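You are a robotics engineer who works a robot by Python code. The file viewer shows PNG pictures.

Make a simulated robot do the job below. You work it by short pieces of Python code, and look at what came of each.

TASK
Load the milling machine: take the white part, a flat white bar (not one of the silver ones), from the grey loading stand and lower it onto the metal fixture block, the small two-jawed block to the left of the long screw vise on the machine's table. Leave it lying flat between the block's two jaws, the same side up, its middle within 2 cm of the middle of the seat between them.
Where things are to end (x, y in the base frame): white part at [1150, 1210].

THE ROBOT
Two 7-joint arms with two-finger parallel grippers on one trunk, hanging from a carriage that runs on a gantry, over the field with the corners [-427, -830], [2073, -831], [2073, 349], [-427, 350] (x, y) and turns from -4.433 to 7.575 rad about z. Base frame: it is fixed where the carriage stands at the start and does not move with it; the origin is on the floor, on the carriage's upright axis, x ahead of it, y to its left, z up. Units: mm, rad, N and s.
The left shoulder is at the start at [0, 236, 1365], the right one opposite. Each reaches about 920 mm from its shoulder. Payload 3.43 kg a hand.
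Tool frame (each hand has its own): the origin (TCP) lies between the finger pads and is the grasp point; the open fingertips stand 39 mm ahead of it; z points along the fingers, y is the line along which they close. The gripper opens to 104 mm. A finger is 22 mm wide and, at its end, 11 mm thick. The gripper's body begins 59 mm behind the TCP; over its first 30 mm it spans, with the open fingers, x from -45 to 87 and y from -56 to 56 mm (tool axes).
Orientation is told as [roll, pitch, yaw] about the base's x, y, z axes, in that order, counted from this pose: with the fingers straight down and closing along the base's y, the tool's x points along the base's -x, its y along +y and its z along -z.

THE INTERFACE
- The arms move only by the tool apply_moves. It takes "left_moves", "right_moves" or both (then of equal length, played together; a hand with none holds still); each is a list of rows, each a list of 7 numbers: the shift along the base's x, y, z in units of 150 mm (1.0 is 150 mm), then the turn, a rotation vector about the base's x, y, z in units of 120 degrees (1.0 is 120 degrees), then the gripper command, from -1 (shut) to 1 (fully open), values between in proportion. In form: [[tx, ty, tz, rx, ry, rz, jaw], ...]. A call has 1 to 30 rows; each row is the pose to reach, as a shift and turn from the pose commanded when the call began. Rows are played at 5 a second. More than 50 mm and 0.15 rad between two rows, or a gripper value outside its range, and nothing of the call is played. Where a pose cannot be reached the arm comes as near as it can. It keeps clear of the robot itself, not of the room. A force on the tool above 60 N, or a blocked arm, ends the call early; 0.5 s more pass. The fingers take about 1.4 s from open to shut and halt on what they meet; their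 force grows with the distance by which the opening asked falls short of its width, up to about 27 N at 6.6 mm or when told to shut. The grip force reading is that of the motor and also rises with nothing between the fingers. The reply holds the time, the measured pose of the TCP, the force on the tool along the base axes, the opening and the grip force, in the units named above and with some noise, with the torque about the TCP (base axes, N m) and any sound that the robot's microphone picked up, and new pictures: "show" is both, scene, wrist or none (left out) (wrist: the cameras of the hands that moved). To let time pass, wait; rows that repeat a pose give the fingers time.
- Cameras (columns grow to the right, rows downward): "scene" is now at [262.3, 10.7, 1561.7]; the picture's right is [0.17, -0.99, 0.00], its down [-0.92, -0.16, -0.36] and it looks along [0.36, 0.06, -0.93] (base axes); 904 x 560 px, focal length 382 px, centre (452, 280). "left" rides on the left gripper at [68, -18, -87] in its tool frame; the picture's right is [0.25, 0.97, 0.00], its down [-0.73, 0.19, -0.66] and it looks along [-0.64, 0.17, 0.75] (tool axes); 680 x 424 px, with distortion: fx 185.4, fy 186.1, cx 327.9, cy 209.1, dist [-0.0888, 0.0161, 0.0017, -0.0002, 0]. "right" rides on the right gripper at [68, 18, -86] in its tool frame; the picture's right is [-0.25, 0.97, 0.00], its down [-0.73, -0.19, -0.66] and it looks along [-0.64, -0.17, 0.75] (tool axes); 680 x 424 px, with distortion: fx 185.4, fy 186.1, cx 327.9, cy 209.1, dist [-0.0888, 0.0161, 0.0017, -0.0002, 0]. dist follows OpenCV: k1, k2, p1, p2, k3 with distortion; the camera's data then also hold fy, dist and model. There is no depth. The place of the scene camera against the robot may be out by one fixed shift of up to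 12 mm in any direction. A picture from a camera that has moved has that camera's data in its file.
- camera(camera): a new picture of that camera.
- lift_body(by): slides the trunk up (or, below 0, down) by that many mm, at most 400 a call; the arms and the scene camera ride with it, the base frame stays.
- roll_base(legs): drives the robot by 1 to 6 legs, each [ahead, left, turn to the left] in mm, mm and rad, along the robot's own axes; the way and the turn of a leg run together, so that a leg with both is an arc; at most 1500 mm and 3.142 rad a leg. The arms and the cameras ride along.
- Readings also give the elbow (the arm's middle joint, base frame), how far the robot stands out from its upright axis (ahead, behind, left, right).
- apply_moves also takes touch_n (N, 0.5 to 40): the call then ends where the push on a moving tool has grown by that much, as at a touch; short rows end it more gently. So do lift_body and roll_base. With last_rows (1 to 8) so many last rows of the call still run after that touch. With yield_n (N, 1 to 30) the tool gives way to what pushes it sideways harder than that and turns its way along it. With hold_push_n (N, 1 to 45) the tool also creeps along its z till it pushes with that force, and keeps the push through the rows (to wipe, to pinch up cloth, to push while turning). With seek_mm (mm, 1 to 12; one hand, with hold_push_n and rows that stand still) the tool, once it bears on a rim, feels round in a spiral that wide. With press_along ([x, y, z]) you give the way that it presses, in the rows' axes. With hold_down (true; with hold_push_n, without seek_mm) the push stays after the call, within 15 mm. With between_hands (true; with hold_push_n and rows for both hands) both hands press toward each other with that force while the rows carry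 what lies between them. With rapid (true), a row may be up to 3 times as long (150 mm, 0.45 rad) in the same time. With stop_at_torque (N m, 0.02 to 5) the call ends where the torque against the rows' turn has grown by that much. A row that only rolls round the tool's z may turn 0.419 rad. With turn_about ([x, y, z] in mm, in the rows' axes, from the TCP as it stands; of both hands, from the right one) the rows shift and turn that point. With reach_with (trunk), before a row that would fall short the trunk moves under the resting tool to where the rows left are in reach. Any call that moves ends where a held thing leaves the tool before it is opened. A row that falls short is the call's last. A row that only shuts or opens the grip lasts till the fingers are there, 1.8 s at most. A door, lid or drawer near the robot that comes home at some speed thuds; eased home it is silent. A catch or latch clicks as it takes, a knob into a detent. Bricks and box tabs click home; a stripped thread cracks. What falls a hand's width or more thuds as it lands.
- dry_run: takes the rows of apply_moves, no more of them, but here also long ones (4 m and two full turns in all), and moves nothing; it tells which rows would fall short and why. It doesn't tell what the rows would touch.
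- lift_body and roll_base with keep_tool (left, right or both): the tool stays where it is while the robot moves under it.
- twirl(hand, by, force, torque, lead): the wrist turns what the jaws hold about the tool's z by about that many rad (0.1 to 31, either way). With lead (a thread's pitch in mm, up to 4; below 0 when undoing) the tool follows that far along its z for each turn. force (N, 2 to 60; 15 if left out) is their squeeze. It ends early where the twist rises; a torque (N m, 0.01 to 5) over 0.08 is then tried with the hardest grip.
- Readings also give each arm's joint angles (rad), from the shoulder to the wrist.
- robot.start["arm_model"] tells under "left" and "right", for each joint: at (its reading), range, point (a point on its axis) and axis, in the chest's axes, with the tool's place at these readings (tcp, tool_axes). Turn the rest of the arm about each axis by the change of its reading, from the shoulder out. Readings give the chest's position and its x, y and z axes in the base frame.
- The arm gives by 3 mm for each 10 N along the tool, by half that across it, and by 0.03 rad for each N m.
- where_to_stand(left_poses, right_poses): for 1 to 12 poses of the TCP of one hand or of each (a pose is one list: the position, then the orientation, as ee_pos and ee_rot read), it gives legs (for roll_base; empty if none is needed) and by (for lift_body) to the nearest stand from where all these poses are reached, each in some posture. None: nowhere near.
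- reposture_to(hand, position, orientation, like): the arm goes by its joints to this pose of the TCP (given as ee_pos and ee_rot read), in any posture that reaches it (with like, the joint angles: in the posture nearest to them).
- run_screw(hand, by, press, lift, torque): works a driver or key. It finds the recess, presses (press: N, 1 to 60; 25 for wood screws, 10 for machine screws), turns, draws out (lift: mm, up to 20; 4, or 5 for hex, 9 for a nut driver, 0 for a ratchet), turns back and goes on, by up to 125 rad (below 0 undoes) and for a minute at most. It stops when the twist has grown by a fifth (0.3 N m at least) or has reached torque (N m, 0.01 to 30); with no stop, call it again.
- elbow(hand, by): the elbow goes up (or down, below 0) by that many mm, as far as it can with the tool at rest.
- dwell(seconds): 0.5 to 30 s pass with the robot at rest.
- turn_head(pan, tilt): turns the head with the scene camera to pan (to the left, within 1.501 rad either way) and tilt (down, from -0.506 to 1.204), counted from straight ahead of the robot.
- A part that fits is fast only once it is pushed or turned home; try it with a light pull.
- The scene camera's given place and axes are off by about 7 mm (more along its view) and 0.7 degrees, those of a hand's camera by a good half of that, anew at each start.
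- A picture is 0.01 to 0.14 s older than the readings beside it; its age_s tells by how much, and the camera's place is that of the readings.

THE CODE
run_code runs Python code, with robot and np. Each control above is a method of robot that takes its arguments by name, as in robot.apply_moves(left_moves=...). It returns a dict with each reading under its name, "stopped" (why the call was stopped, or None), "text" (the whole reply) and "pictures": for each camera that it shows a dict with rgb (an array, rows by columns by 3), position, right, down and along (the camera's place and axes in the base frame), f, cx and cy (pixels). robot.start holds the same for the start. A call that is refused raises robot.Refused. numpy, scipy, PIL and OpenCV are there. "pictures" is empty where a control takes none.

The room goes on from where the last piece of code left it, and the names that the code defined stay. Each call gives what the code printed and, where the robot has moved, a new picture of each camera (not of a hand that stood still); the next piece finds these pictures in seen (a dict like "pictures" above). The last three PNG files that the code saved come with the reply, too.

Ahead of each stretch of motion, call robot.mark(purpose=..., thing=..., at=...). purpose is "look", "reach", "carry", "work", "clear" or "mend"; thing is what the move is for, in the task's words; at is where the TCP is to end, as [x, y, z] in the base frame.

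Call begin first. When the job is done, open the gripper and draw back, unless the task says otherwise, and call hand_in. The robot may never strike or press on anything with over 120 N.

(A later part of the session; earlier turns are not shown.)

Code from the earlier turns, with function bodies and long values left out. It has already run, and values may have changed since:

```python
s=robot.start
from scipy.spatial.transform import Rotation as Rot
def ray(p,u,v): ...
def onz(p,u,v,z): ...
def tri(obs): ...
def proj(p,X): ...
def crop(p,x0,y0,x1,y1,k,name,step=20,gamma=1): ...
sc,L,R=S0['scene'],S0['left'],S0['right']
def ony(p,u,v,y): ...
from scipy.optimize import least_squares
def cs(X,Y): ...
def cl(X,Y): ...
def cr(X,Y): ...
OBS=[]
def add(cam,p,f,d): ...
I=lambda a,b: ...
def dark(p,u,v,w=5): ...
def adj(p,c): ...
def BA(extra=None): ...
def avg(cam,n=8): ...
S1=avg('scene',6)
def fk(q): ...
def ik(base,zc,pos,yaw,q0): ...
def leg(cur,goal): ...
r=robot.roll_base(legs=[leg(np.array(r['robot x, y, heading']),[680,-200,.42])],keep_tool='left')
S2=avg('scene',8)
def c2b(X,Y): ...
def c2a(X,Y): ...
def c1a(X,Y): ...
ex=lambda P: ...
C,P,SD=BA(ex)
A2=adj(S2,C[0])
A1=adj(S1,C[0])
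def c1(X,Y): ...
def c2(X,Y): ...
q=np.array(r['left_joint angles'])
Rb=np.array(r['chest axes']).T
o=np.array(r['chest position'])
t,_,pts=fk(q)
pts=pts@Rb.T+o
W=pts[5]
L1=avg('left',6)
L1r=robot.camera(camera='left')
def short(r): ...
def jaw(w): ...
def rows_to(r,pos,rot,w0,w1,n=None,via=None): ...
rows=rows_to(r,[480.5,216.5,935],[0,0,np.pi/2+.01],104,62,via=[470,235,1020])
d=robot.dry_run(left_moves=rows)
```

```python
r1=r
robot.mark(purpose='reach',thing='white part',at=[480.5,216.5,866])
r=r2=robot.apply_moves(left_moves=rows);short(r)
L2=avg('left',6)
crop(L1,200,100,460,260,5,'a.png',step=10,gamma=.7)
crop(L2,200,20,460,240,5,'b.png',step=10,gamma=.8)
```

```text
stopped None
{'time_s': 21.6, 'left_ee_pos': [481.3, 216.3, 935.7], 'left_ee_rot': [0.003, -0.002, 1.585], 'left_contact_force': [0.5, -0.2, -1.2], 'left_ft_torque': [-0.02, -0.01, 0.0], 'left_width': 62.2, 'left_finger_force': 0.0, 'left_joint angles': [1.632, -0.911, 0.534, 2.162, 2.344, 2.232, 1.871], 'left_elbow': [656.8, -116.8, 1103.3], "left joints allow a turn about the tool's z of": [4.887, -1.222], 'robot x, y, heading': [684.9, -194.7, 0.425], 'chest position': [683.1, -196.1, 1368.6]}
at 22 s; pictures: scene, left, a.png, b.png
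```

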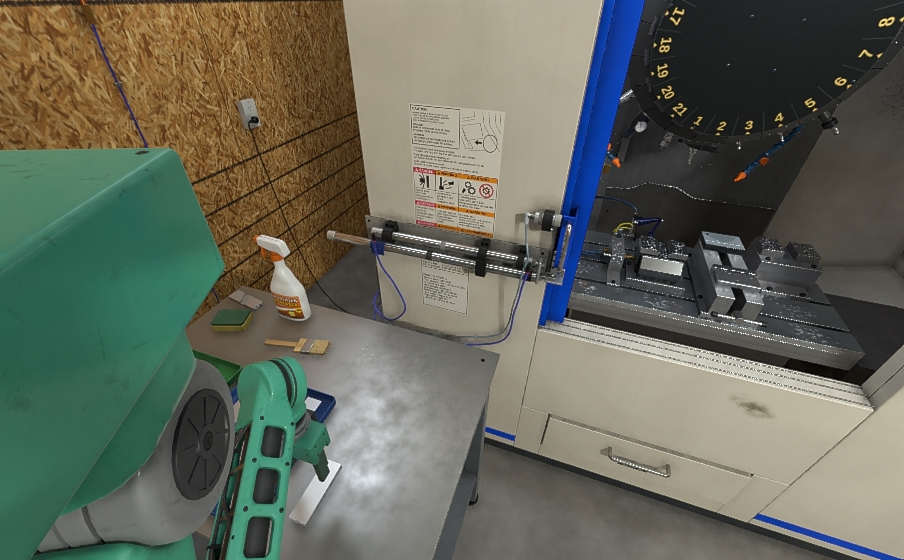

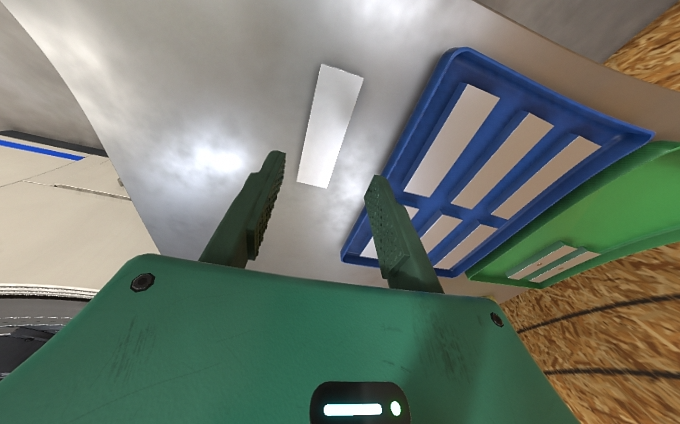

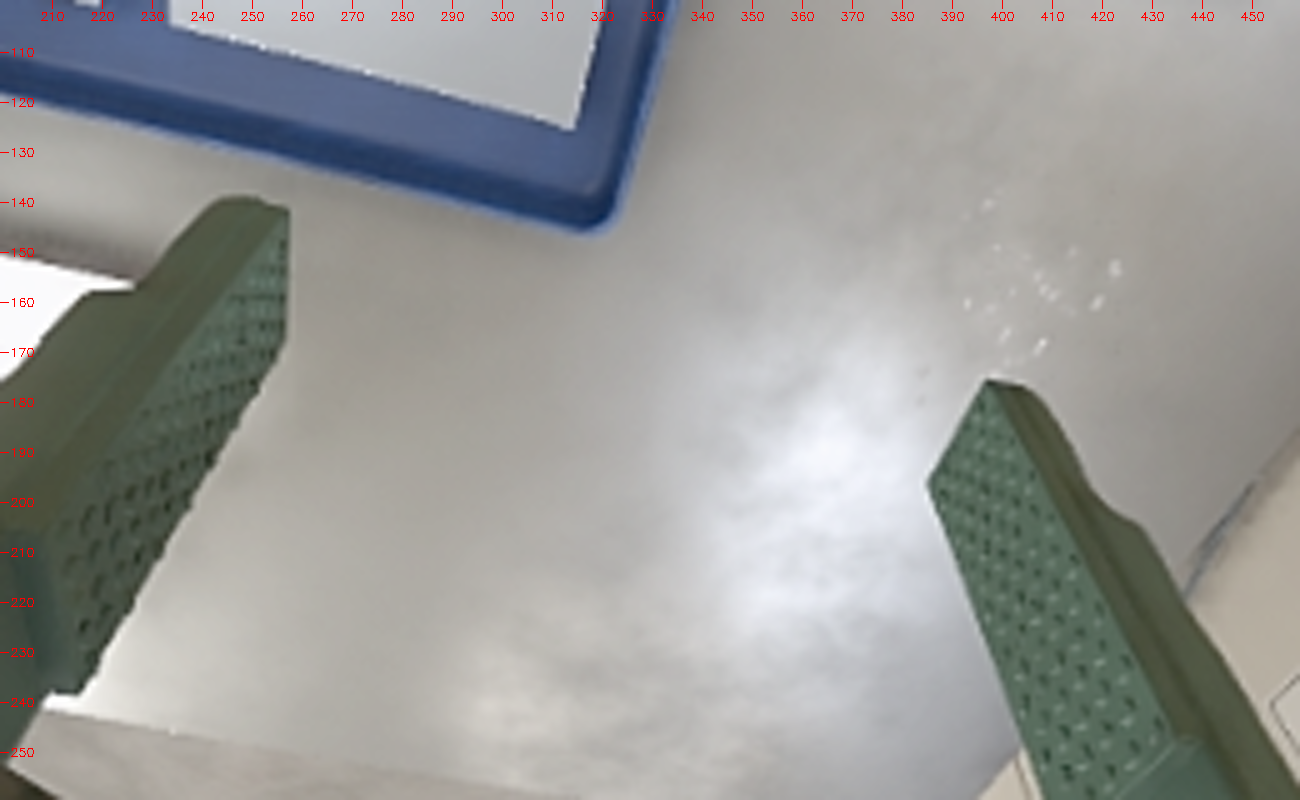

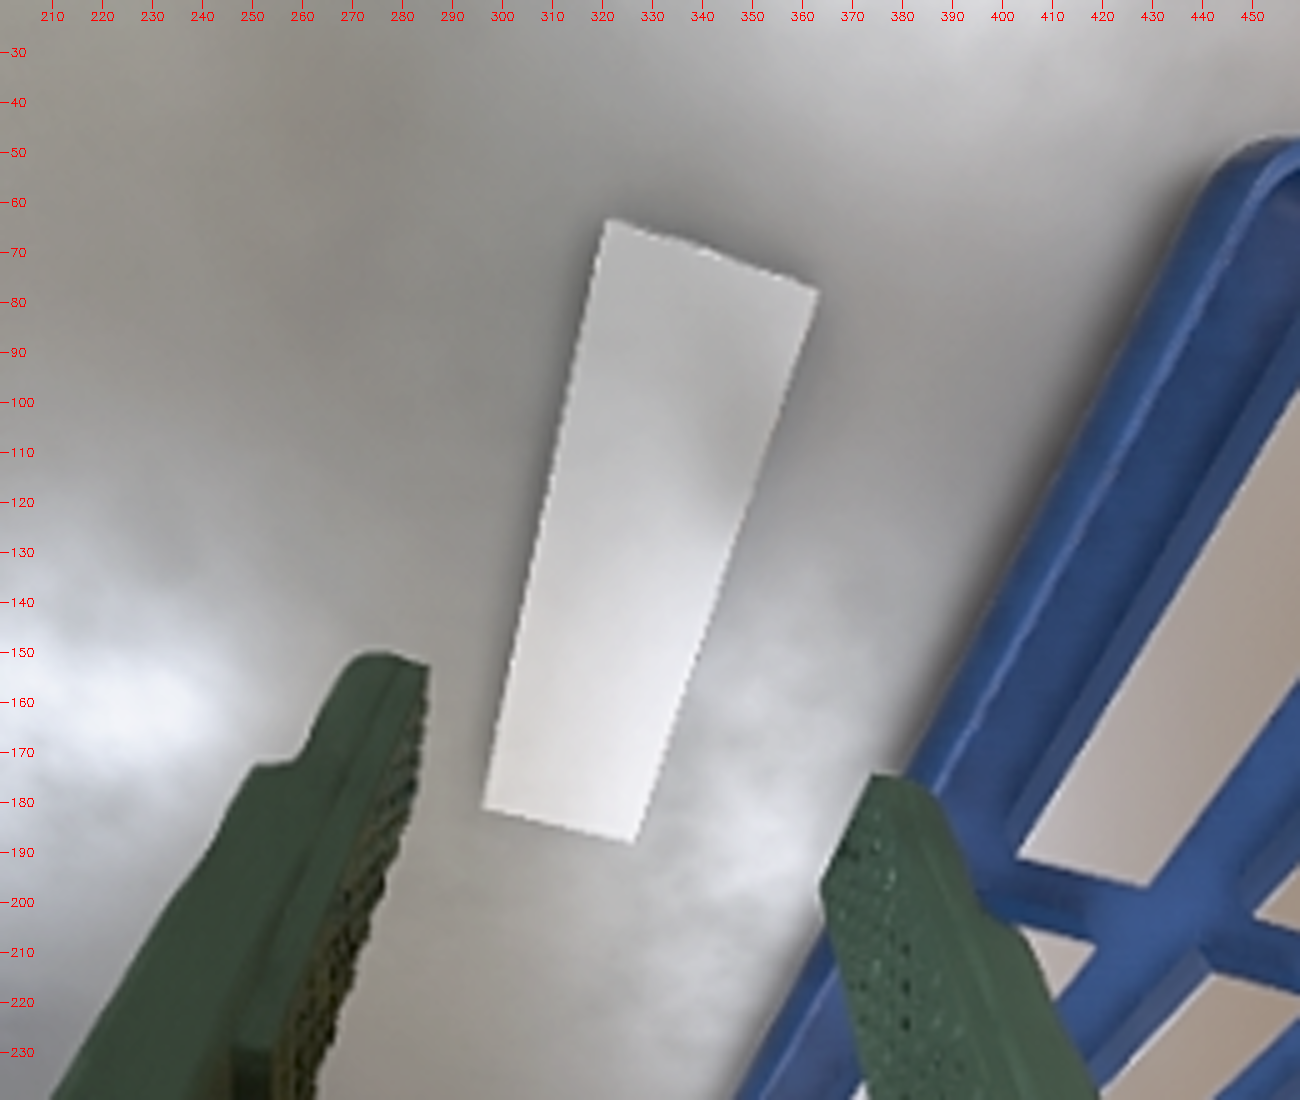

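```python
R0=np.diag([-1.,1,-1])
def tool(r): return np.array(r['left_ee_pos']),Rot.from_euler('xyz',r['left_ee_rot']).as_matrix()@R0
def intool(p,r):
    t,M=tool(r);q=dict(p);q['position']=M.T@(p['position']-t)
    for k in('right','down','along'): q[k]=M.T@p[k]
    return q
for p,rr in((L,s),(L1,r1),(L2,r2)):
    q=intool(p,rr);print(q['position'],q['right'],q['along'])
LT=intool(L2,r2)
def fa(X,Y): return (200+X/5-.5,100+Y/5-.5)
def fb(X,Y): return (200+X/5-.5,20+Y/5-.5)
TIPS=[(1,-1,104,fa(290,209)),(-1,-1,104,fa(287,340)),(1,1,104,fa(988,379)),(-1,1,104,fa(926,484)),(1,-1,62.2,fb(430,665)),(1,1,62.2,fb(872,773)),(-1,1,62.2,fb(820,884))]
add(1,L2,fb,dict(wfr=(607,217),wnr=(820,289),wnl=(634,844),wfl=(482,807),Bfl=(1015,856),Bnl=(1148,887),Afr=(1097,945),Dfl=(1252,916)))
def BA2(extra=None):
    names=sorted({o[2] for o in OBS});X0=[]
    pics=[]
    for o in OBS:
        if id(o[1]) not in pics: pics.append(id(o[1]))
    for n in names:
        ob=[(o[1],*o[3]) for o in OBS if o[2]==n]
        X0.append(P[n] if n in P else tri(ob)[0])
    m=20+6*len(pics)
    def res(x):
        C=x[:18].reshape(3,6);E=x[20:m].reshape(-1,6);P=dict(zip(names,x[m:].reshape(-1,3)));r=[];cache={}
        for c,p,n,uv in OBS:
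            if id(p) not in cache: cache[id(p)]=adj(p,C[c]+E[pics.index(id(p))])
            r+=list((proj(cache[id(p)],P[n])-uv)/.35)
        a=adj(LT,C[1])
        for sx,sy,w,uv in TIPS: r+=list((proj(a,[sx*(11+x[18]),sy*(w/2+x[19]),39])-uv)/.35)
        r+=[x[18]/1.,x[19]/.5]
        for c,k in enumerate((1.3,.55,.55)): r+=list(C[c]/(k*np.array([6,6,9,.008,.008,.008])))
        r+=list((E/np.array([.6,.6,.6,.0012,.0012,.0012])).ravel())
        zs=[P[n][2] for n in names if n[0] in 'ABCD'];r+=list((np.array(zs)-np.mean(zs))/.2)
        r.append((P['hL'][2]-P['hR'][2])/.3)
        if extra: r+=list(extra(P))
        return r
    so=least_squares(res,np.r_[np.zeros(m),np.ravel(X0)],x_scale='jac')
    sd=np.sqrt(np.diag(np.linalg.pinv(so.jac.T@so.jac,rcond=1e-14)))
    print('cost',so.cost,len(so.fun),so.x[18:20])
    return so.x[:18].reshape(3,6),dict(zip(names,so.x[m:].reshape(-1,3))),dict(zip(names,sd[m:].reshape(-1,3))),dict(zip(pics,so.x[20:m].reshape(-1,6)))
C,P,SD,E=BA2(ex);print(C);print(np.array(list(E.values())))
for n in P:
    if n[0] not in 'BCD': print(n,P[n].round(1),SD[n].round(1))
a=adj(LT,C[1]);print([ (proj(a,[sx*11,sy*w/2,39])-uv).round(1) for sx,sy,w,uv in TIPS])
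aL=adj(L,C[1]+E[id(L)]);A2=adj(S2,C[0]+E[id(S2)])
for t in (0,8,10,12): print(t,(proj(aL,P['wnr']-[0,0,t])+.5-[130,100])*6,(proj(A2,P['wfr']-[0,0,t])+.5-[275,445])*11)
```

```text
[ 69.118 -18.154 -88.636] [0.253 0.967 0.003] [-0.636  0.164  0.754]
[ 66.818 -19.197 -86.001] [0.255 0.967 0.001] [-0.634  0.166  0.755]
[ 68.694 -17.966 -85.992] [0.253 0.968 0.001] [-0.635  0.165  0.755]
cost 1608.9692382805783 229 [-0.534  2.451]
[[  3.648   7.804 -28.681   0.008   0.011  -0.016]
 [ -1.754   1.104  -1.889   0.012   0.012   0.002]
 [ -2.978   4.253  -5.371  -0.006  -0.007   0.003]]
[[ 0.013 -0.318  0.327  0.001  0.001  0.   ]
 [-1.408 -0.974 -1.224  0.001 -0.    -0.002]
 [-0.098  0.141 -0.079 -0.    -0.001  0.   ]
 [ 0.354  0.49  -0.416 -0.002  0.001 -0.   ]
 [-0.345 -0.126  0.014  0.001 -0.002  0.   ]
 [-0.884  1.237  1.366 -0.001 -0.001  0.004]]
Afl [370.9 387.2 840.5] [0.7 0.7 1.1]
Afr [363.6 264.8 842.4] [0.6 0.6 1.1]
Anl [333.4 387.2 840.5] [0.7 0.7 1.1]
Anr [333.2 267.5 840.5] [0.7 0.6 1.1]
chBL [1102.  1146.8  910. ] [4.2 5.6 4.1]
chBR [1223.5 1139.   915.7] [4.7 5.8 4.3]
chTR [1224.1 1164.1  951.2] [4.8 6.  4.2]
hL [703.3 666.5 813.9] [1.6 1.7 2.1]
hR [705.9 120.6 813.9] [1.9 1.2 2.1]
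sillR [1685.5  871.8  793.2] [7.1 6.3 6.1]
vh [1286.1 1097.4  881.1] [4.9 5.8 4.6]
wfl [504.3 276.3 827.9] [0.6 0.7 1.3]
wfr [505.2 153.  828. ] [0.6 0.7 1.3]
wnl [465.1 276.7 828. ] [0.6 0.7 1.3]
wnr [465.6 152.6 828.2] [0.6 0.7 1.3]
[array([3.3, 2.4]), array([2.6, 3.1]), array([-2.3,  1.1]), array([-1.8,  1.5]), array([ 4.7, -2.1]), array([-3.2, -4. ]), array([-3.1, -3.6])]
0 [251.404 273.11 ] [339.596 885.639]
8 [268.621 262.563] [349.468 905.246]
10 [272.831 259.99 ] [351.915 910.107]
12 [277.004 257.441] [354.354 914.951]
at 22 s; pictures: none, as the robot has not moved
```

```python
crop(L1,120,120,500,310,4,'a.png',step=10,gamma=.6)
crop(L2,120,120,500,310,4,'b.png',step=10,gamma=.6)
LT['position']=np.array([68.,-18,-87])
for sx,sy,w,uv in TIPS: print(sx,sy,w,ony(LT,*uv,sy*w/2))
ps=[robot.camera(camera='left')['pictures']['left'] for _ in range(5)]
for p in ps: print(p['position'],p['along'])
print(L2['position'],L1['position'],r1['pictures'].keys())
```

```text
1 -1 104 [ 12.814 -52.     32.854]
-1 -1 104 [ -7.372 -52.     33.07 ]
1 1 104 [11.005 52.    36.489]
-1 1 104 [-10.61   52.     37.289]
1 -1 62.2 [ 16.152 -31.1    18.89 ]
1 1 62.2 [10.663 31.1   29.392]
-1 1 62.2 [-9.796 31.1   29.117]
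[ 500.5  147.7 1021.5] [-0.176  0.634 -0.753]
[ 500.5  147.7 1021.5] [-0.176  0.634 -0.753]
[ 500.5  147.7 1021.5] [-0.176  0.634 -0.753]
[ 500.5  147.7 1021.5] [-0.176  0.634 -0.753]
[ 500.5  147.7 1021.5] [-0.176  0.634 -0.753]
[ 500.5  147.7 1021.5] [ 290.1  384.9 1126.5] dict_keys(['scene'])
at 22 s; pictures: a.png, b.png
```

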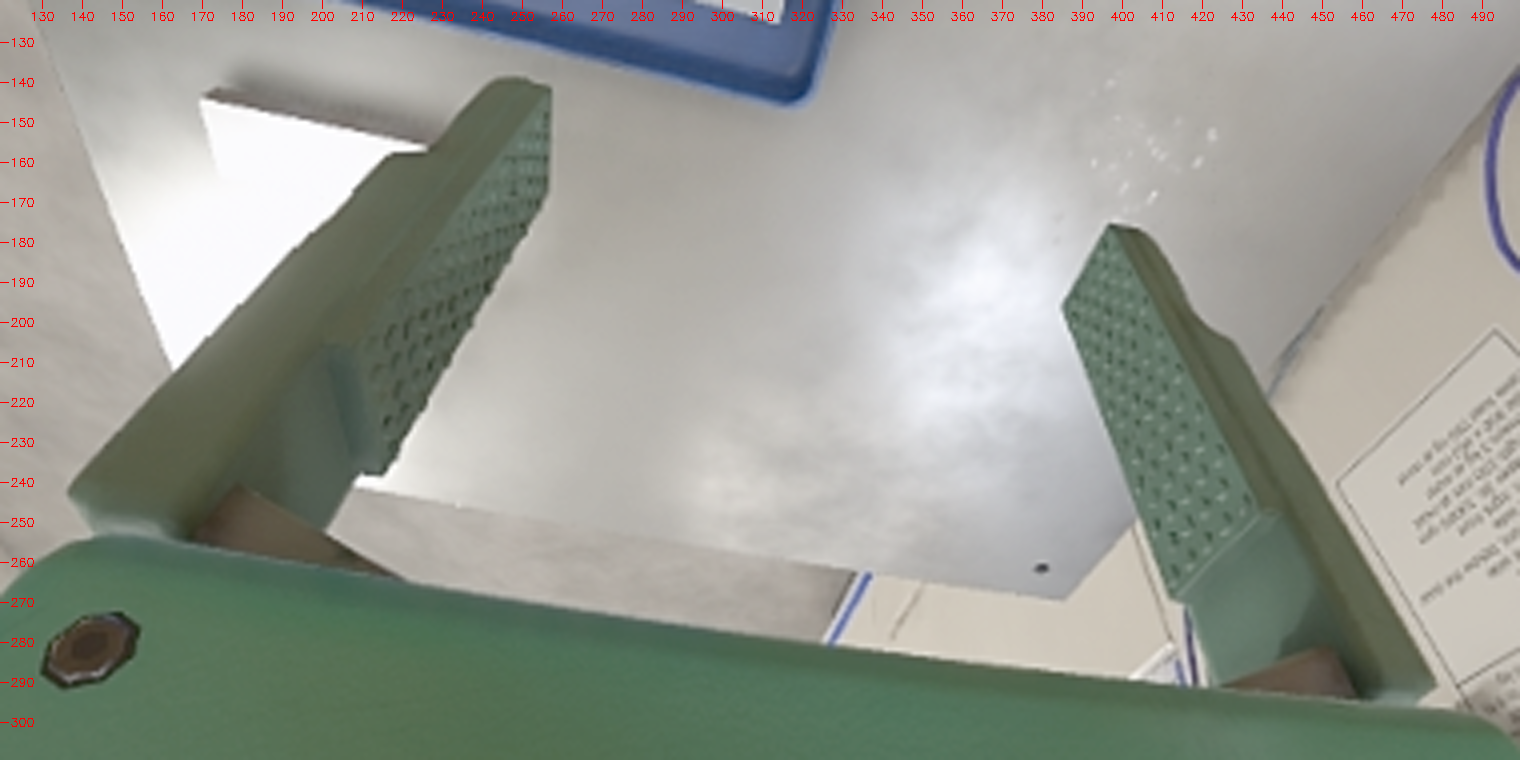

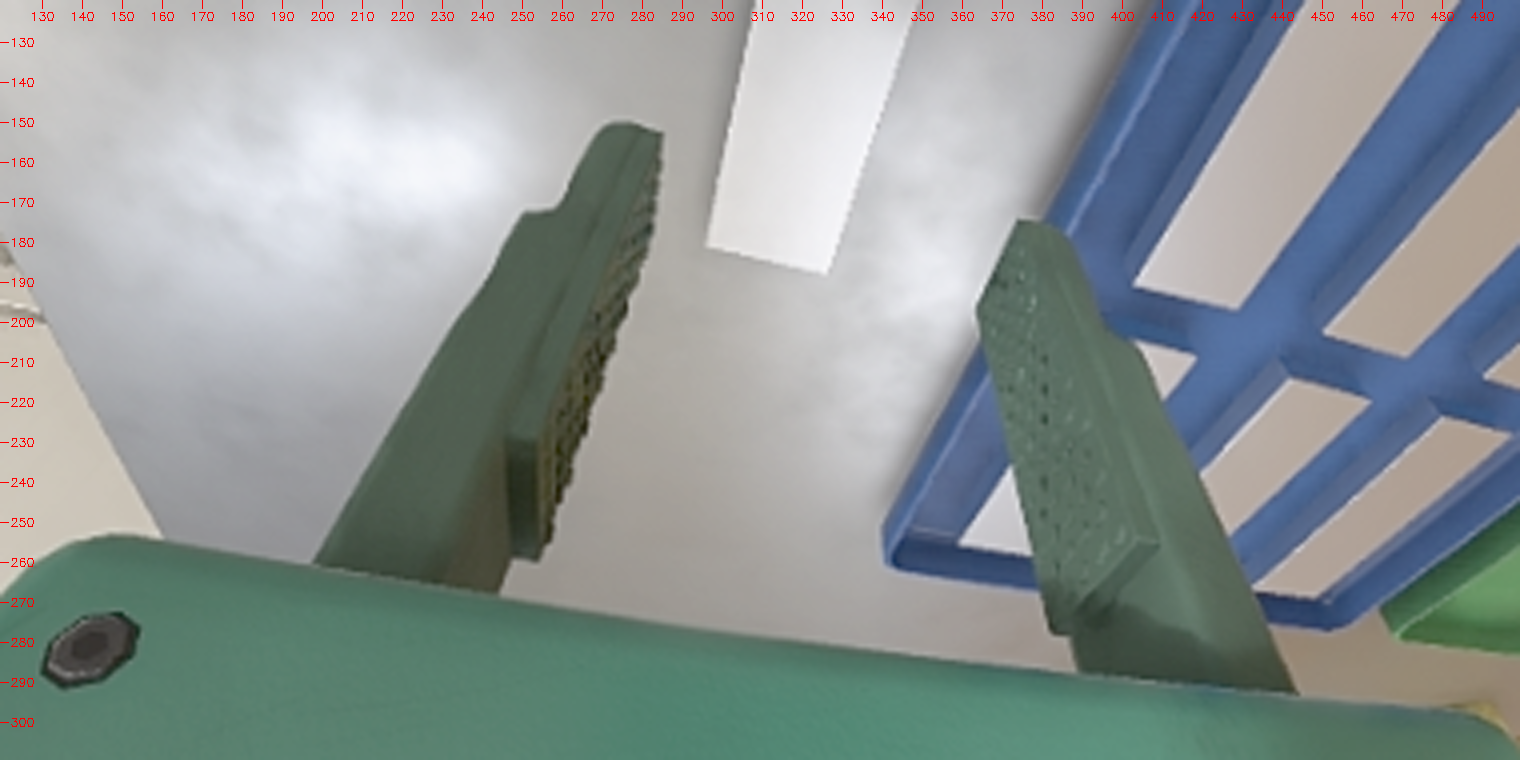

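```python
OBS[:]=[o for o in OBS if not(o[1] is L2 and o[2]=='Afr')]
def fc(X,Y): return (120+X/4-.5,120+Y/4-.5)
add(1,L2,fb,dict(Anr=(1097,945)))
add(1,L2,fc,dict(Afl=(956,546),Cfr=(1290,378),Dnl=(1406,358),Cnr=(1372,402)))
add(0,sc,cs,dict(Cnr=(645,597)))
def BA2(extra=None):
    names=sorted({o[2] for o in OBS});X0=[]
    pics=[]
    for o in OBS:
        if id(o[1]) not in pics: pics.append(id(o[1]))
    for n in names:
        ob=[(o[1],*o[3]) for o in OBS if o[2]==n]
        X0.append(P[n] if n in P else tri(ob)[0])
    m=22+6*len(pics)
    def res(x):
        C=x[:18].reshape(3,6);E=x[22:m].reshape(-1,6);P=dict(zip(names,x[m:].reshape(-1,3)));r=[];cache={}
        for c,p,n,uv in OBS:
            if id(p) not in cache: cache[id(p)]=adj(p,C[c]+E[pics.index(id(p))])
            r+=list((proj(cache[id(p)],P[n])-uv)/.35)
        a=adj(LT,C[1])
        for sx,sy,w,uv in TIPS: r+=list((proj(a,[sx*(11+x[18]),sy*(w/2+x[19]),39+x[21]-(.36+x[20])*(104-w)/2])-uv)/.35)
        r+=[x[18]/1.,x[19]/.5,x[20]/.1,x[21]/.5]
        for c,k in enumerate((1.3,.55,.55)): r+=list(C[c]/(k*np.array([6,6,9,.008,.008,.008])))
        r+=list((E/np.array([.7,.7,.7,.0012,.0012,.0012])).ravel())
        zs=[P[n][2] for n in names if n[0] in 'ABCD'];r+=list((np.array(zs)-np.mean(zs))/.2)
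        r.append((P['hL'][2]-P['hR'][2])/.3)
        if extra: r+=list(extra(P))
        return r
    so=least_squares(res,np.r_[np.zeros(m),np.ravel(X0)],x_scale='jac')
    sd=np.sqrt(np.diag(np.linalg.pinv(so.jac.T@so.jac,rcond=1e-14)))
    print('cost',so.cost,len(so.fun),so.x[18:22])
    for o,e in zip(OBS,so.fun[:2*len(OBS)].reshape(-1,2)*.35):
        if np.abs(e).max()>.8: print('big',o[0],o[2],e)
    print('tips',so.fun[2*len(OBS):2*len(OBS)+2*len(TIPS)]*.35)
    return so.x[:18].reshape(3,6),dict(zip(names,so.x[m:].reshape(-1,3))),dict(zip(names,sd[m:].reshape(-1,3))),dict(zip(pics,so.x[22:m].reshape(-1,6)))
C,P,SD,E=BA2(ex);print(C);print(np.array(list(E.values())))
for n in P:
    if n[0] not in 'BCD': print(n,P[n].round(1),SD[n].round(1))
aL=adj(L,C[1]+E[id(L)]);A2=adj(S2,C[0]+E[id(S2)]);aL2=adj(L2,C[1]+E[id(L2)])
for t in (0,8,10,12): print(t,(proj(aL,P['wnr']-[0,0,t])+.5-[130,100])*6,(proj(A2,P['wfr']-[0,0,t])+.5-[275,445])*11,(proj(aL2,P['Bfl']-[0,0,t])+.5-[200,20])*5,(proj(aL2,P['Cfr']-[0,0,t])+.5-[120,120])*4)
crop(L1,160,130,200,170,24,'a.png',step=5)
crop(S2,630,228,695,268,20,'b.png',step=5,gamma=.7)
```

```text
cost 39.706191624988314 242 [-0.571  0.581  0.003 -0.162]
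big 0 sillR [-0.263 -0.818]
tips [ 0.003 -0.153 -0.202  0.02  -0.344  0.054  0.282 -0.104  0.182  0.08   0.075 -0.112 -0.244  0.132]
[[  7.38    0.518 -22.858   0.      0.007  -0.014]
 [  0.235  -0.338   1.956   0.003   0.002  -0.002]
 [ -4.038   5.391  -1.073  -0.006  -0.004   0.005]]
[[ 0.036 -0.882  0.39   0.002  0.     0.   ]
 [ 0.514 -0.136 -0.55   0.    -0.     0.001]
 [-0.182  0.243 -0.021 -0.    -0.     0.   ]
 [-0.02   0.882 -0.531 -0.002 -0.     0.   ]
 [ 0.043  0.004  0.06   0.    -0.    -0.001]
 [ 0.664  0.585  0.572 -0.     0.001 -0.001]]
Afl [376.3 390.  835.4] [0.7 0.7 1.2]
Afr [376.  269.4 835.3] [0.7 0.7 1.2]
Anl [338.2 389.9 835.3] [0.7 0.7 1.2]
Anr [337.7 269.3 835.3] [0.7 0.6 1.2]
chBL [1095.6 1137.7  908.8] [4.2 5.6 4.1]
chBR [1215.8 1130.2  914.1] [4.7 5.8 4.3]
chTR [1216.2 1154.8  949.4] [4.8 6.  4.2]
hL [702.4 661.2 818.1] [1.6 1.7 2.1]
hR [703.9 119.7 818.1] [1.9 1.2 2.1]
sillR [1676.1  868.6  791.1] [7.1 6.4 6.2]
vh [1278.  1089.4  879.7] [4.9 5.8 4.6]
wfl [503.3 274.9 830.9] [0.7 0.8 1.4]
wfr [503.4 154.3 830.8] [0.7 0.7 1.4]
wnl [465.4 274.7 830.9] [0.6 0.7 1.4]
wnr [465.6 154.5 830.9] [0.7 0.7 1.4]
0 [240.448 265.244] [336.324 879.518] [1015.679  856.779] [1290.577  377.886]
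8 [258.203 254.429] [346.569 898.769] [1005.962  838.336] [1280.435  362.703]
10 [262.544 251.79 ] [349.108 903.54 ] [1003.607  833.875] [1277.963  359.012]
12 [266.846 249.178] [351.639 908.296] [1001.279  829.472] [1275.516  355.361]
at 22 s; pictures: a.png, b.png
```

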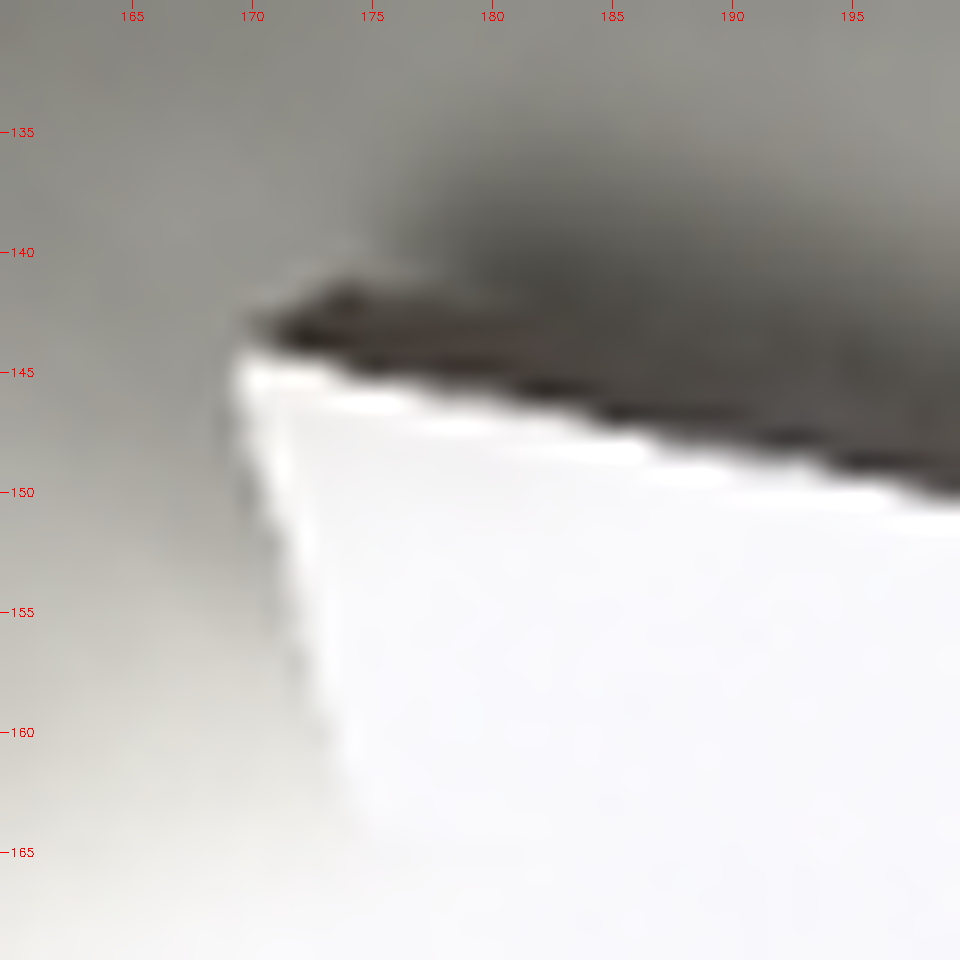

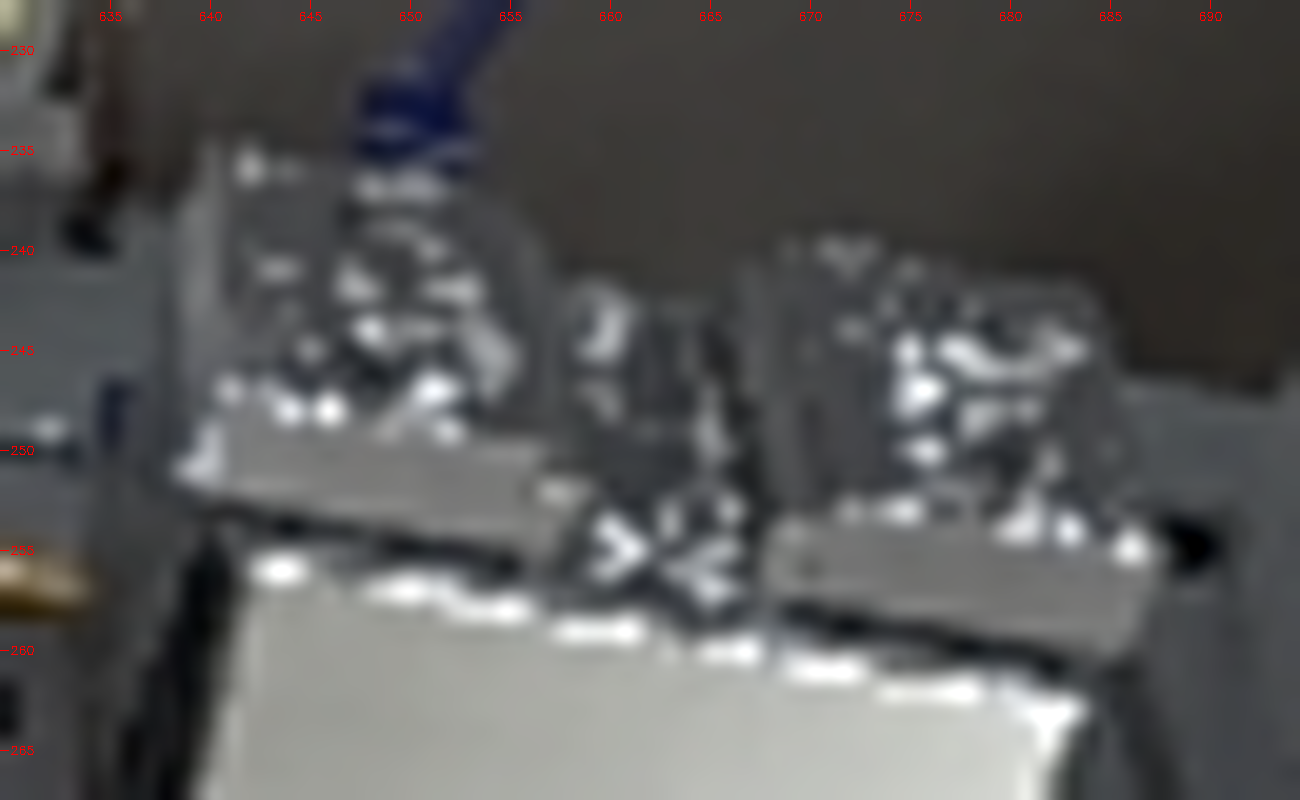

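```python
def axes(p): return np.array([p['right'],p['down'],p['along']]).T
def toolfromcam(a):
    b=adj(LT,C[1]);M=axes(a)@np.linalg.inv(axes(b));return a['position']-M@b['position'],M
t,M=toolfromcam(aL2);print(t,Rot.from_matrix(M@R0).as_euler('xyz'))
ctr=np.mean([P[n] for n in('wfl','wfr','wnl','wnr')],0)
goal=ctr+[0,0,21.]
tgt=np.array(r['left_ee_pos'])+goal-t;print(goal,tgt)
robot.mark(purpose='reach',thing='white part',at=[float(v) for v in goal])
r=r3=robot.apply_moves(left_moves=rows_to(r,tgt,[0.001,-0.001,np.pi/2+.002],62,52,n=8));short(r)
L3=avg('left',6)
crop(L3,240,50,440,270,5,'a.png',step=10,gamma=.8)
```

```text
[480.316 216.214 934.665] [ 0.003 -0.002  1.586]
[484.416 214.617 851.873] [485.4   214.702 852.908]
stopped None
{'time_s': 23.5, 'left_ee_pos': [484.5, 217.9, 861.7], 'left_ee_rot': [-0.018, -0.007, 1.573], 'left_contact_force': [0.7, -5.9, 27.5], 'left_ft_torque': [-0.03, -0.83, -0.11], 'left_width': 50.3, 'left_finger_force': 0.0, 'left_joint angles': [1.639, -0.833, 0.393, 2.053, 2.512, 1.976, 2.002], 'left_elbow': [657.2, -118.2, 1093.8], "left joints allow a turn about the tool's z of": [5.061, -0.873], 'robot x, y, heading': [684.9, -194.7, 0.425], 'chest position': [683.7, -195.8, 1368.4]}
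at 24 s; pictures: scene, left, a.png
```

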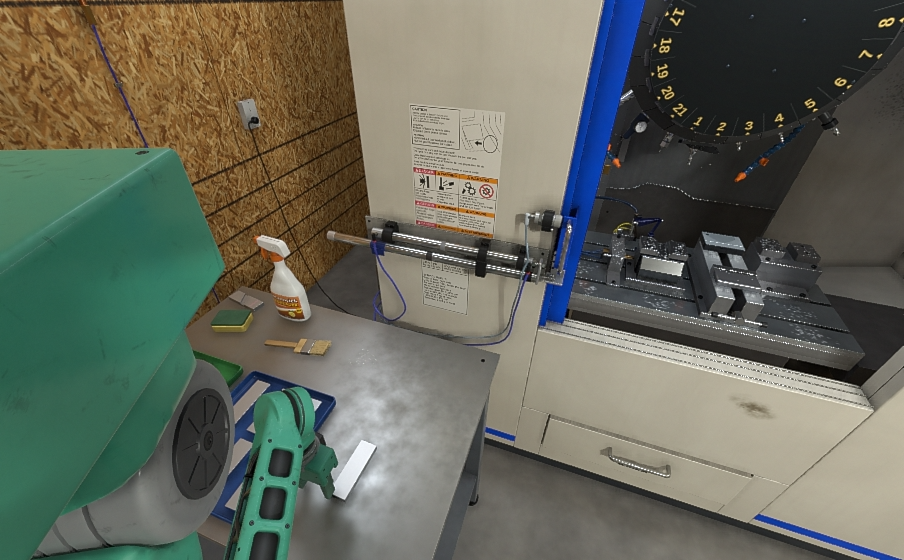

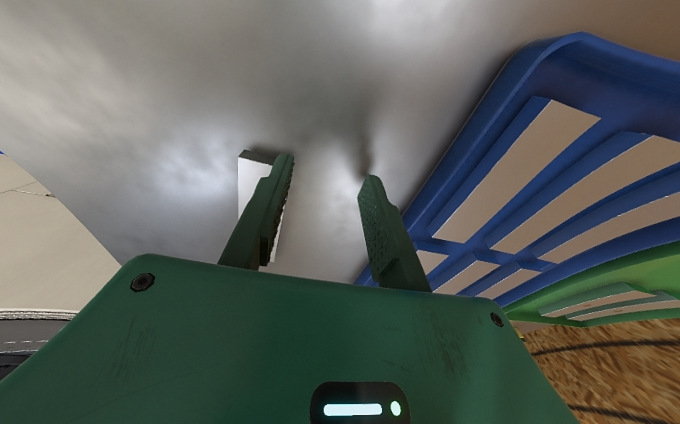

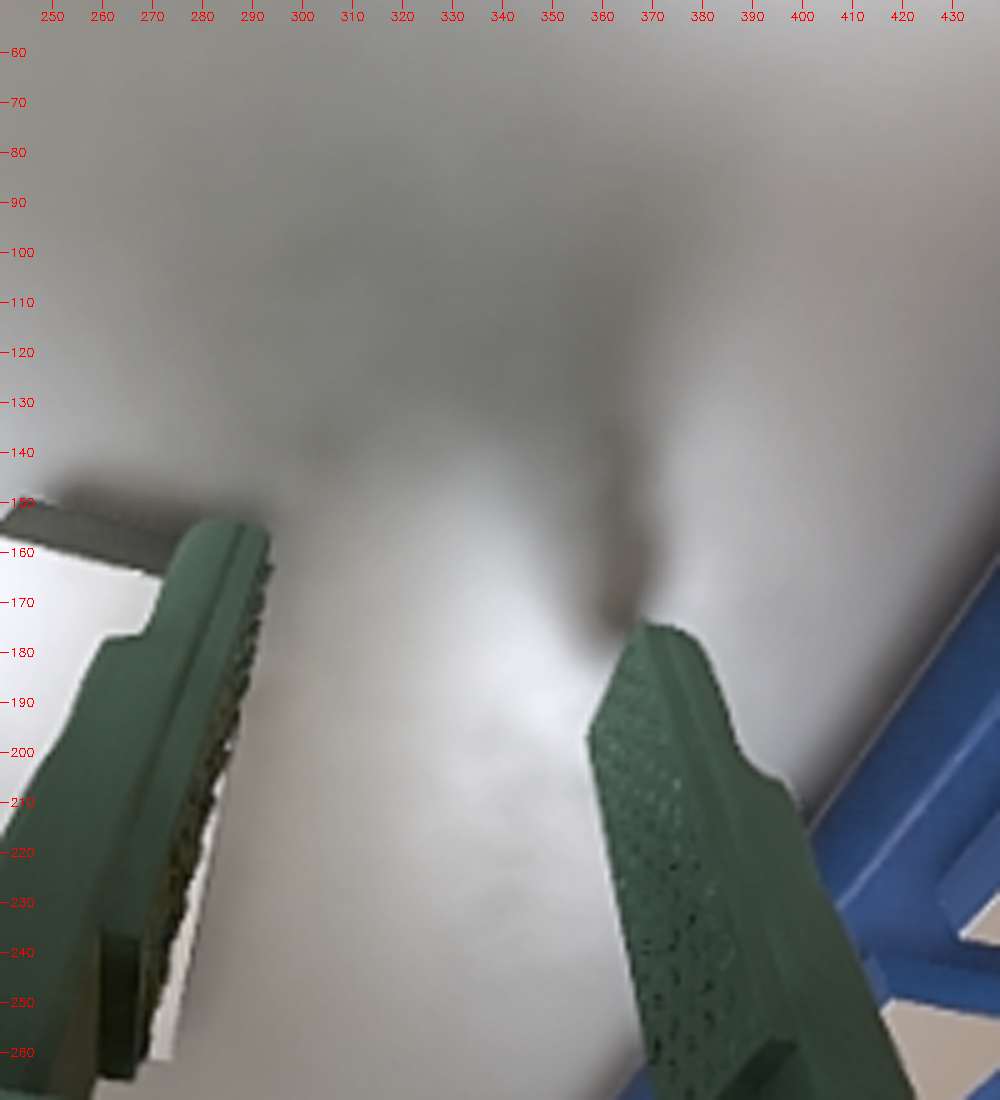

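```python
S3=seen['scene'];crop(S3,310,425,400,515,11,'a.png',step=10)
crop(L3,220,135,320,275,8,'b.png',step=10)
print(r['text'])
```

```text
time_s: 23.5
left_ee_pos: [484.5, 217.9, 861.7]
left_ee_rot: [-0.018, -0.007, 1.573]
left_contact_force: [0.7, -5.9, 27.5]
left_ft_torque: [-0.03, -0.83, -0.11]
left_width: 50.3
left_finger_force: 0.0
left_joint angles: [1.639, -0.833, 0.393, 2.053, 2.512, 1.976, 2.002]
left_elbow: [657.2, -118.2, 1093.8]
right_ee_pos: [978.9, -49.7, 1102.4]
right_ee_rot: [0.001, -0.002, 0.426]
right_contact_force: [0.3, 0.3, 0.1]
right_ft_torque: [0.01, 0.0, 0.01]
right_width: 104.0
right_finger_force: 0.0
right_joint angles: [-0.642, -0.609, 1.567, 1.101, 1.855, 2.852, 2.498]
right_elbow: [812.2, -359.5, 1176.0]
left joints allow a turn about the tool's z of: [5.061, -0.873]
trunk travel left (down, up): [-381.0, 259.0]
robot x, y, heading: [684.9, -194.7, 0.425]
stands out: [391.0, 164.0, 522.0, 376.0]
chest position: [683.7, -195.8, 1368.4]
chest axes: [[0.9106, 0.4133, -0.0003], [-0.4133, 0.9106, 0.0006], [0.0005, -0.0005, 1.0]]
head pan, tilt: [1.482, 0.648]
at 24 s; pictures: a.png, b.png
```

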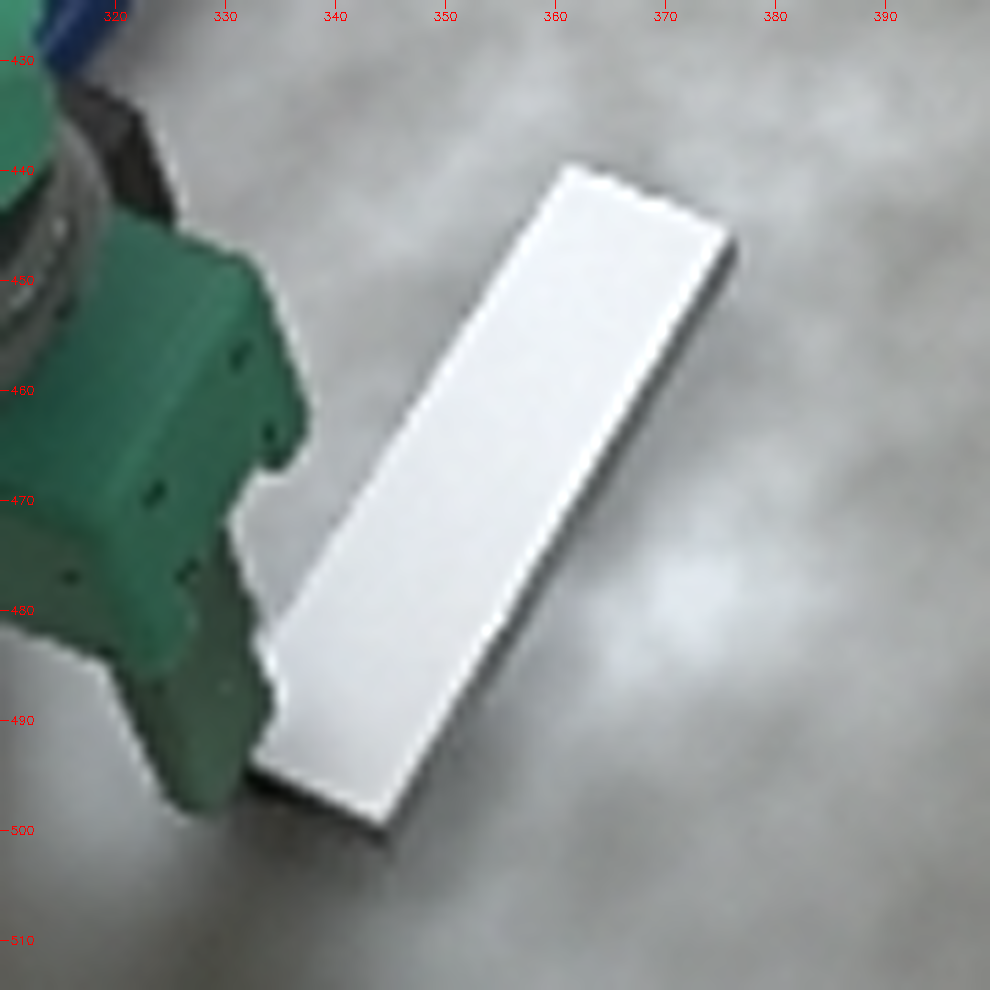

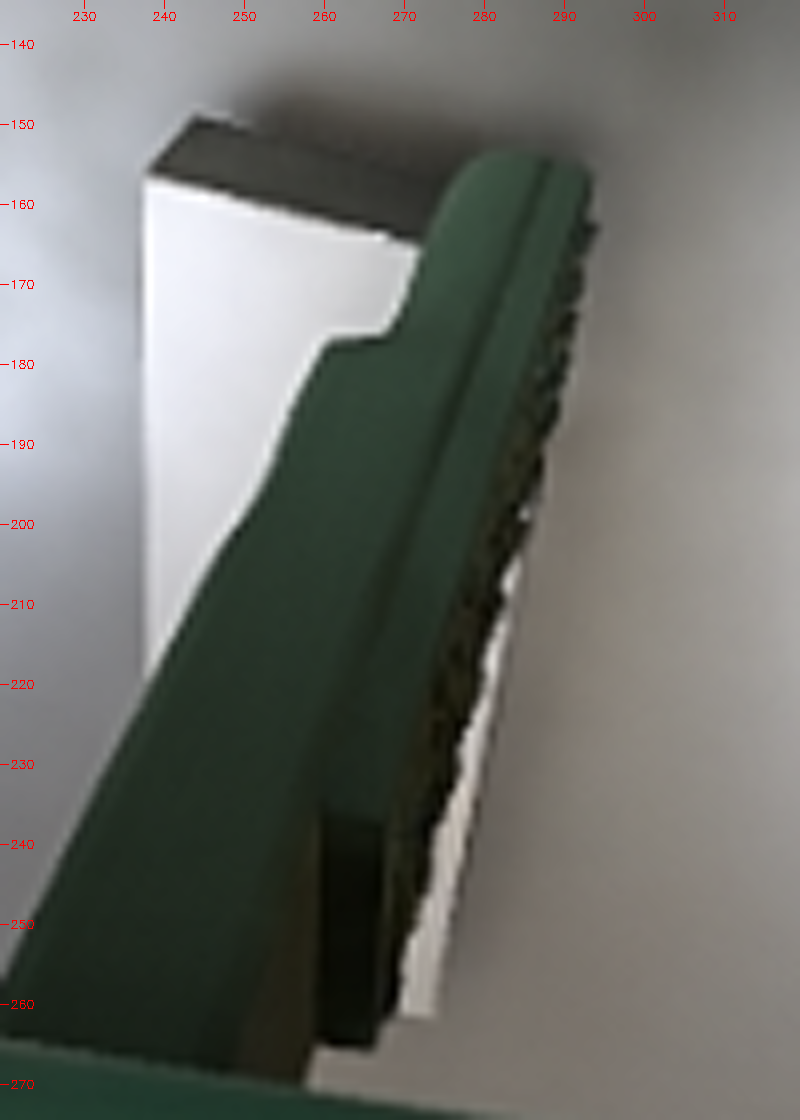

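```python
A3=adj(S3,C[0]+E[id(S2)]);aL3=adj(L3,C[1])
def c3(X,Y): return (310+X/11-.5,425+Y/11-.5)
def l3(X,Y): return (220+X/8-.5,135+Y/8-.5)
q=np.array([onz(A3,*c3(*xy),831) for xy in [(568,160),(733,228),(385,826)]]);print(q)
ql=np.array([onz(aL3,*l3(*xy),831) for xy in [(143,176),(436,1018),(143,675)]]);print(ql,toolfromcam(aL3)[0])
for t_ in (10,12,14): print(t_,(proj(aL3,ql[0]-[0,0,t_])+.5-[220,135])*8)
c_s=(q[0]+q[2])/2;c_l=(ql[0]+ql[1])/2
y_s=np.arctan2(*(q[1]-q[2])[1::-1]);y_l=np.arctan2(*(ql[2]-ql[0])[1::-1]);print(c_s,c_l,y_s,y_l)
assert np.linalg.norm(c_s-c_l)<5 and abs(y_s-y_l)<.04
yawb=(y_s+y_l)/2
cmd={'left_ee_pos':goal.copy(),'left_ee_rot':[0,0,np.pi/2+.003]}
def cubic(cmd,p1,p2,p3,rot,w0,w1,n):
    p0=np.array(cmd['left_ee_pos']);p1,p2,p3=[np.array(p,float)-p0 for p in(p1,p2,p3)]
    rv=(Rot.from_euler('xyz',rot)*Rot.from_euler('xyz',cmd['left_ee_rot']).inv()).as_rotvec();out=[]
    for i in range(1,n+1):
        t=i/n;u=t*t*(3-2*t);p=3*u*(1-u)**2*p1+3*u*u*(1-u)*p2+u**3*p3;k=u*u*(3-2*u)
        out.append([*map(float,p/150),*map(float,k*rv/(2*np.pi/3)),jaw(w0+(w1-w0)*k)])
    return out
hov=np.array([c_l[0],c_l[1],882.])
rows=[[0,0,dz/150,0,0,0,jaw(52)] for dz in (7,16)]
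up=goal+[0,0,16]
for row in cubic({'left_ee_pos':up,'left_ee_rot':cmd['left_ee_rot']},up+[0,0,30],hov+[0,0,14],hov,[0,0,yawb],52,52,8)[1:]:
    row[2]+=16/150;rows.append(row)
robot.mark(purpose='mend',thing='white part',at=[float(v) for v in hov])
r=r4=robot.apply_moves(left_moves=rows);short(r)
L4=avg('left',4)
crop(L4,240,50,440,270,5,'a.png',step=10,gamma=.8)
```

```text
[[512.782 339.171 831.   ]
 [550.848 337.622 831.   ]
 [546.735 217.363 831.   ]]
[[548.196 217.593 831.   ]
 [514.425 337.709 831.   ]
 [551.129 279.464 831.   ]] [484.143 217.143 860.606]
10 [186.844 127.307]
12 [195.013 118.244]
14 [203.005 109.392]
[529.758 278.267 831.   ] [531.31  277.651 831.   ] 1.5366042662626611 1.5234168276839442
stopped None
{'time_s': 25.6, 'left_ee_pos': [531.9, 278.5, 882.2], 'left_ee_rot': [-0.002, 0.005, 1.531], 'left_contact_force': [-0.6, 0.1, 0.2], 'left_ft_torque': [0.01, 0.02, 0.02], 'left_width': 52.1, 'left_finger_force': 0.1, 'left_joint angles': [1.351, -0.712, 0.443, 1.981, 2.41, 2.124, 2.162], 'left_elbow': [611.3, -90.1, 1079.6], "left joints allow a turn about the tool's z of": [5.236, -0.873], 'robot x, y, heading': [684.9, -194.7, 0.425], 'chest position': [684.2, -196.1, 1367.9]}
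at 26 s; pictures: scene, left, a.png
```

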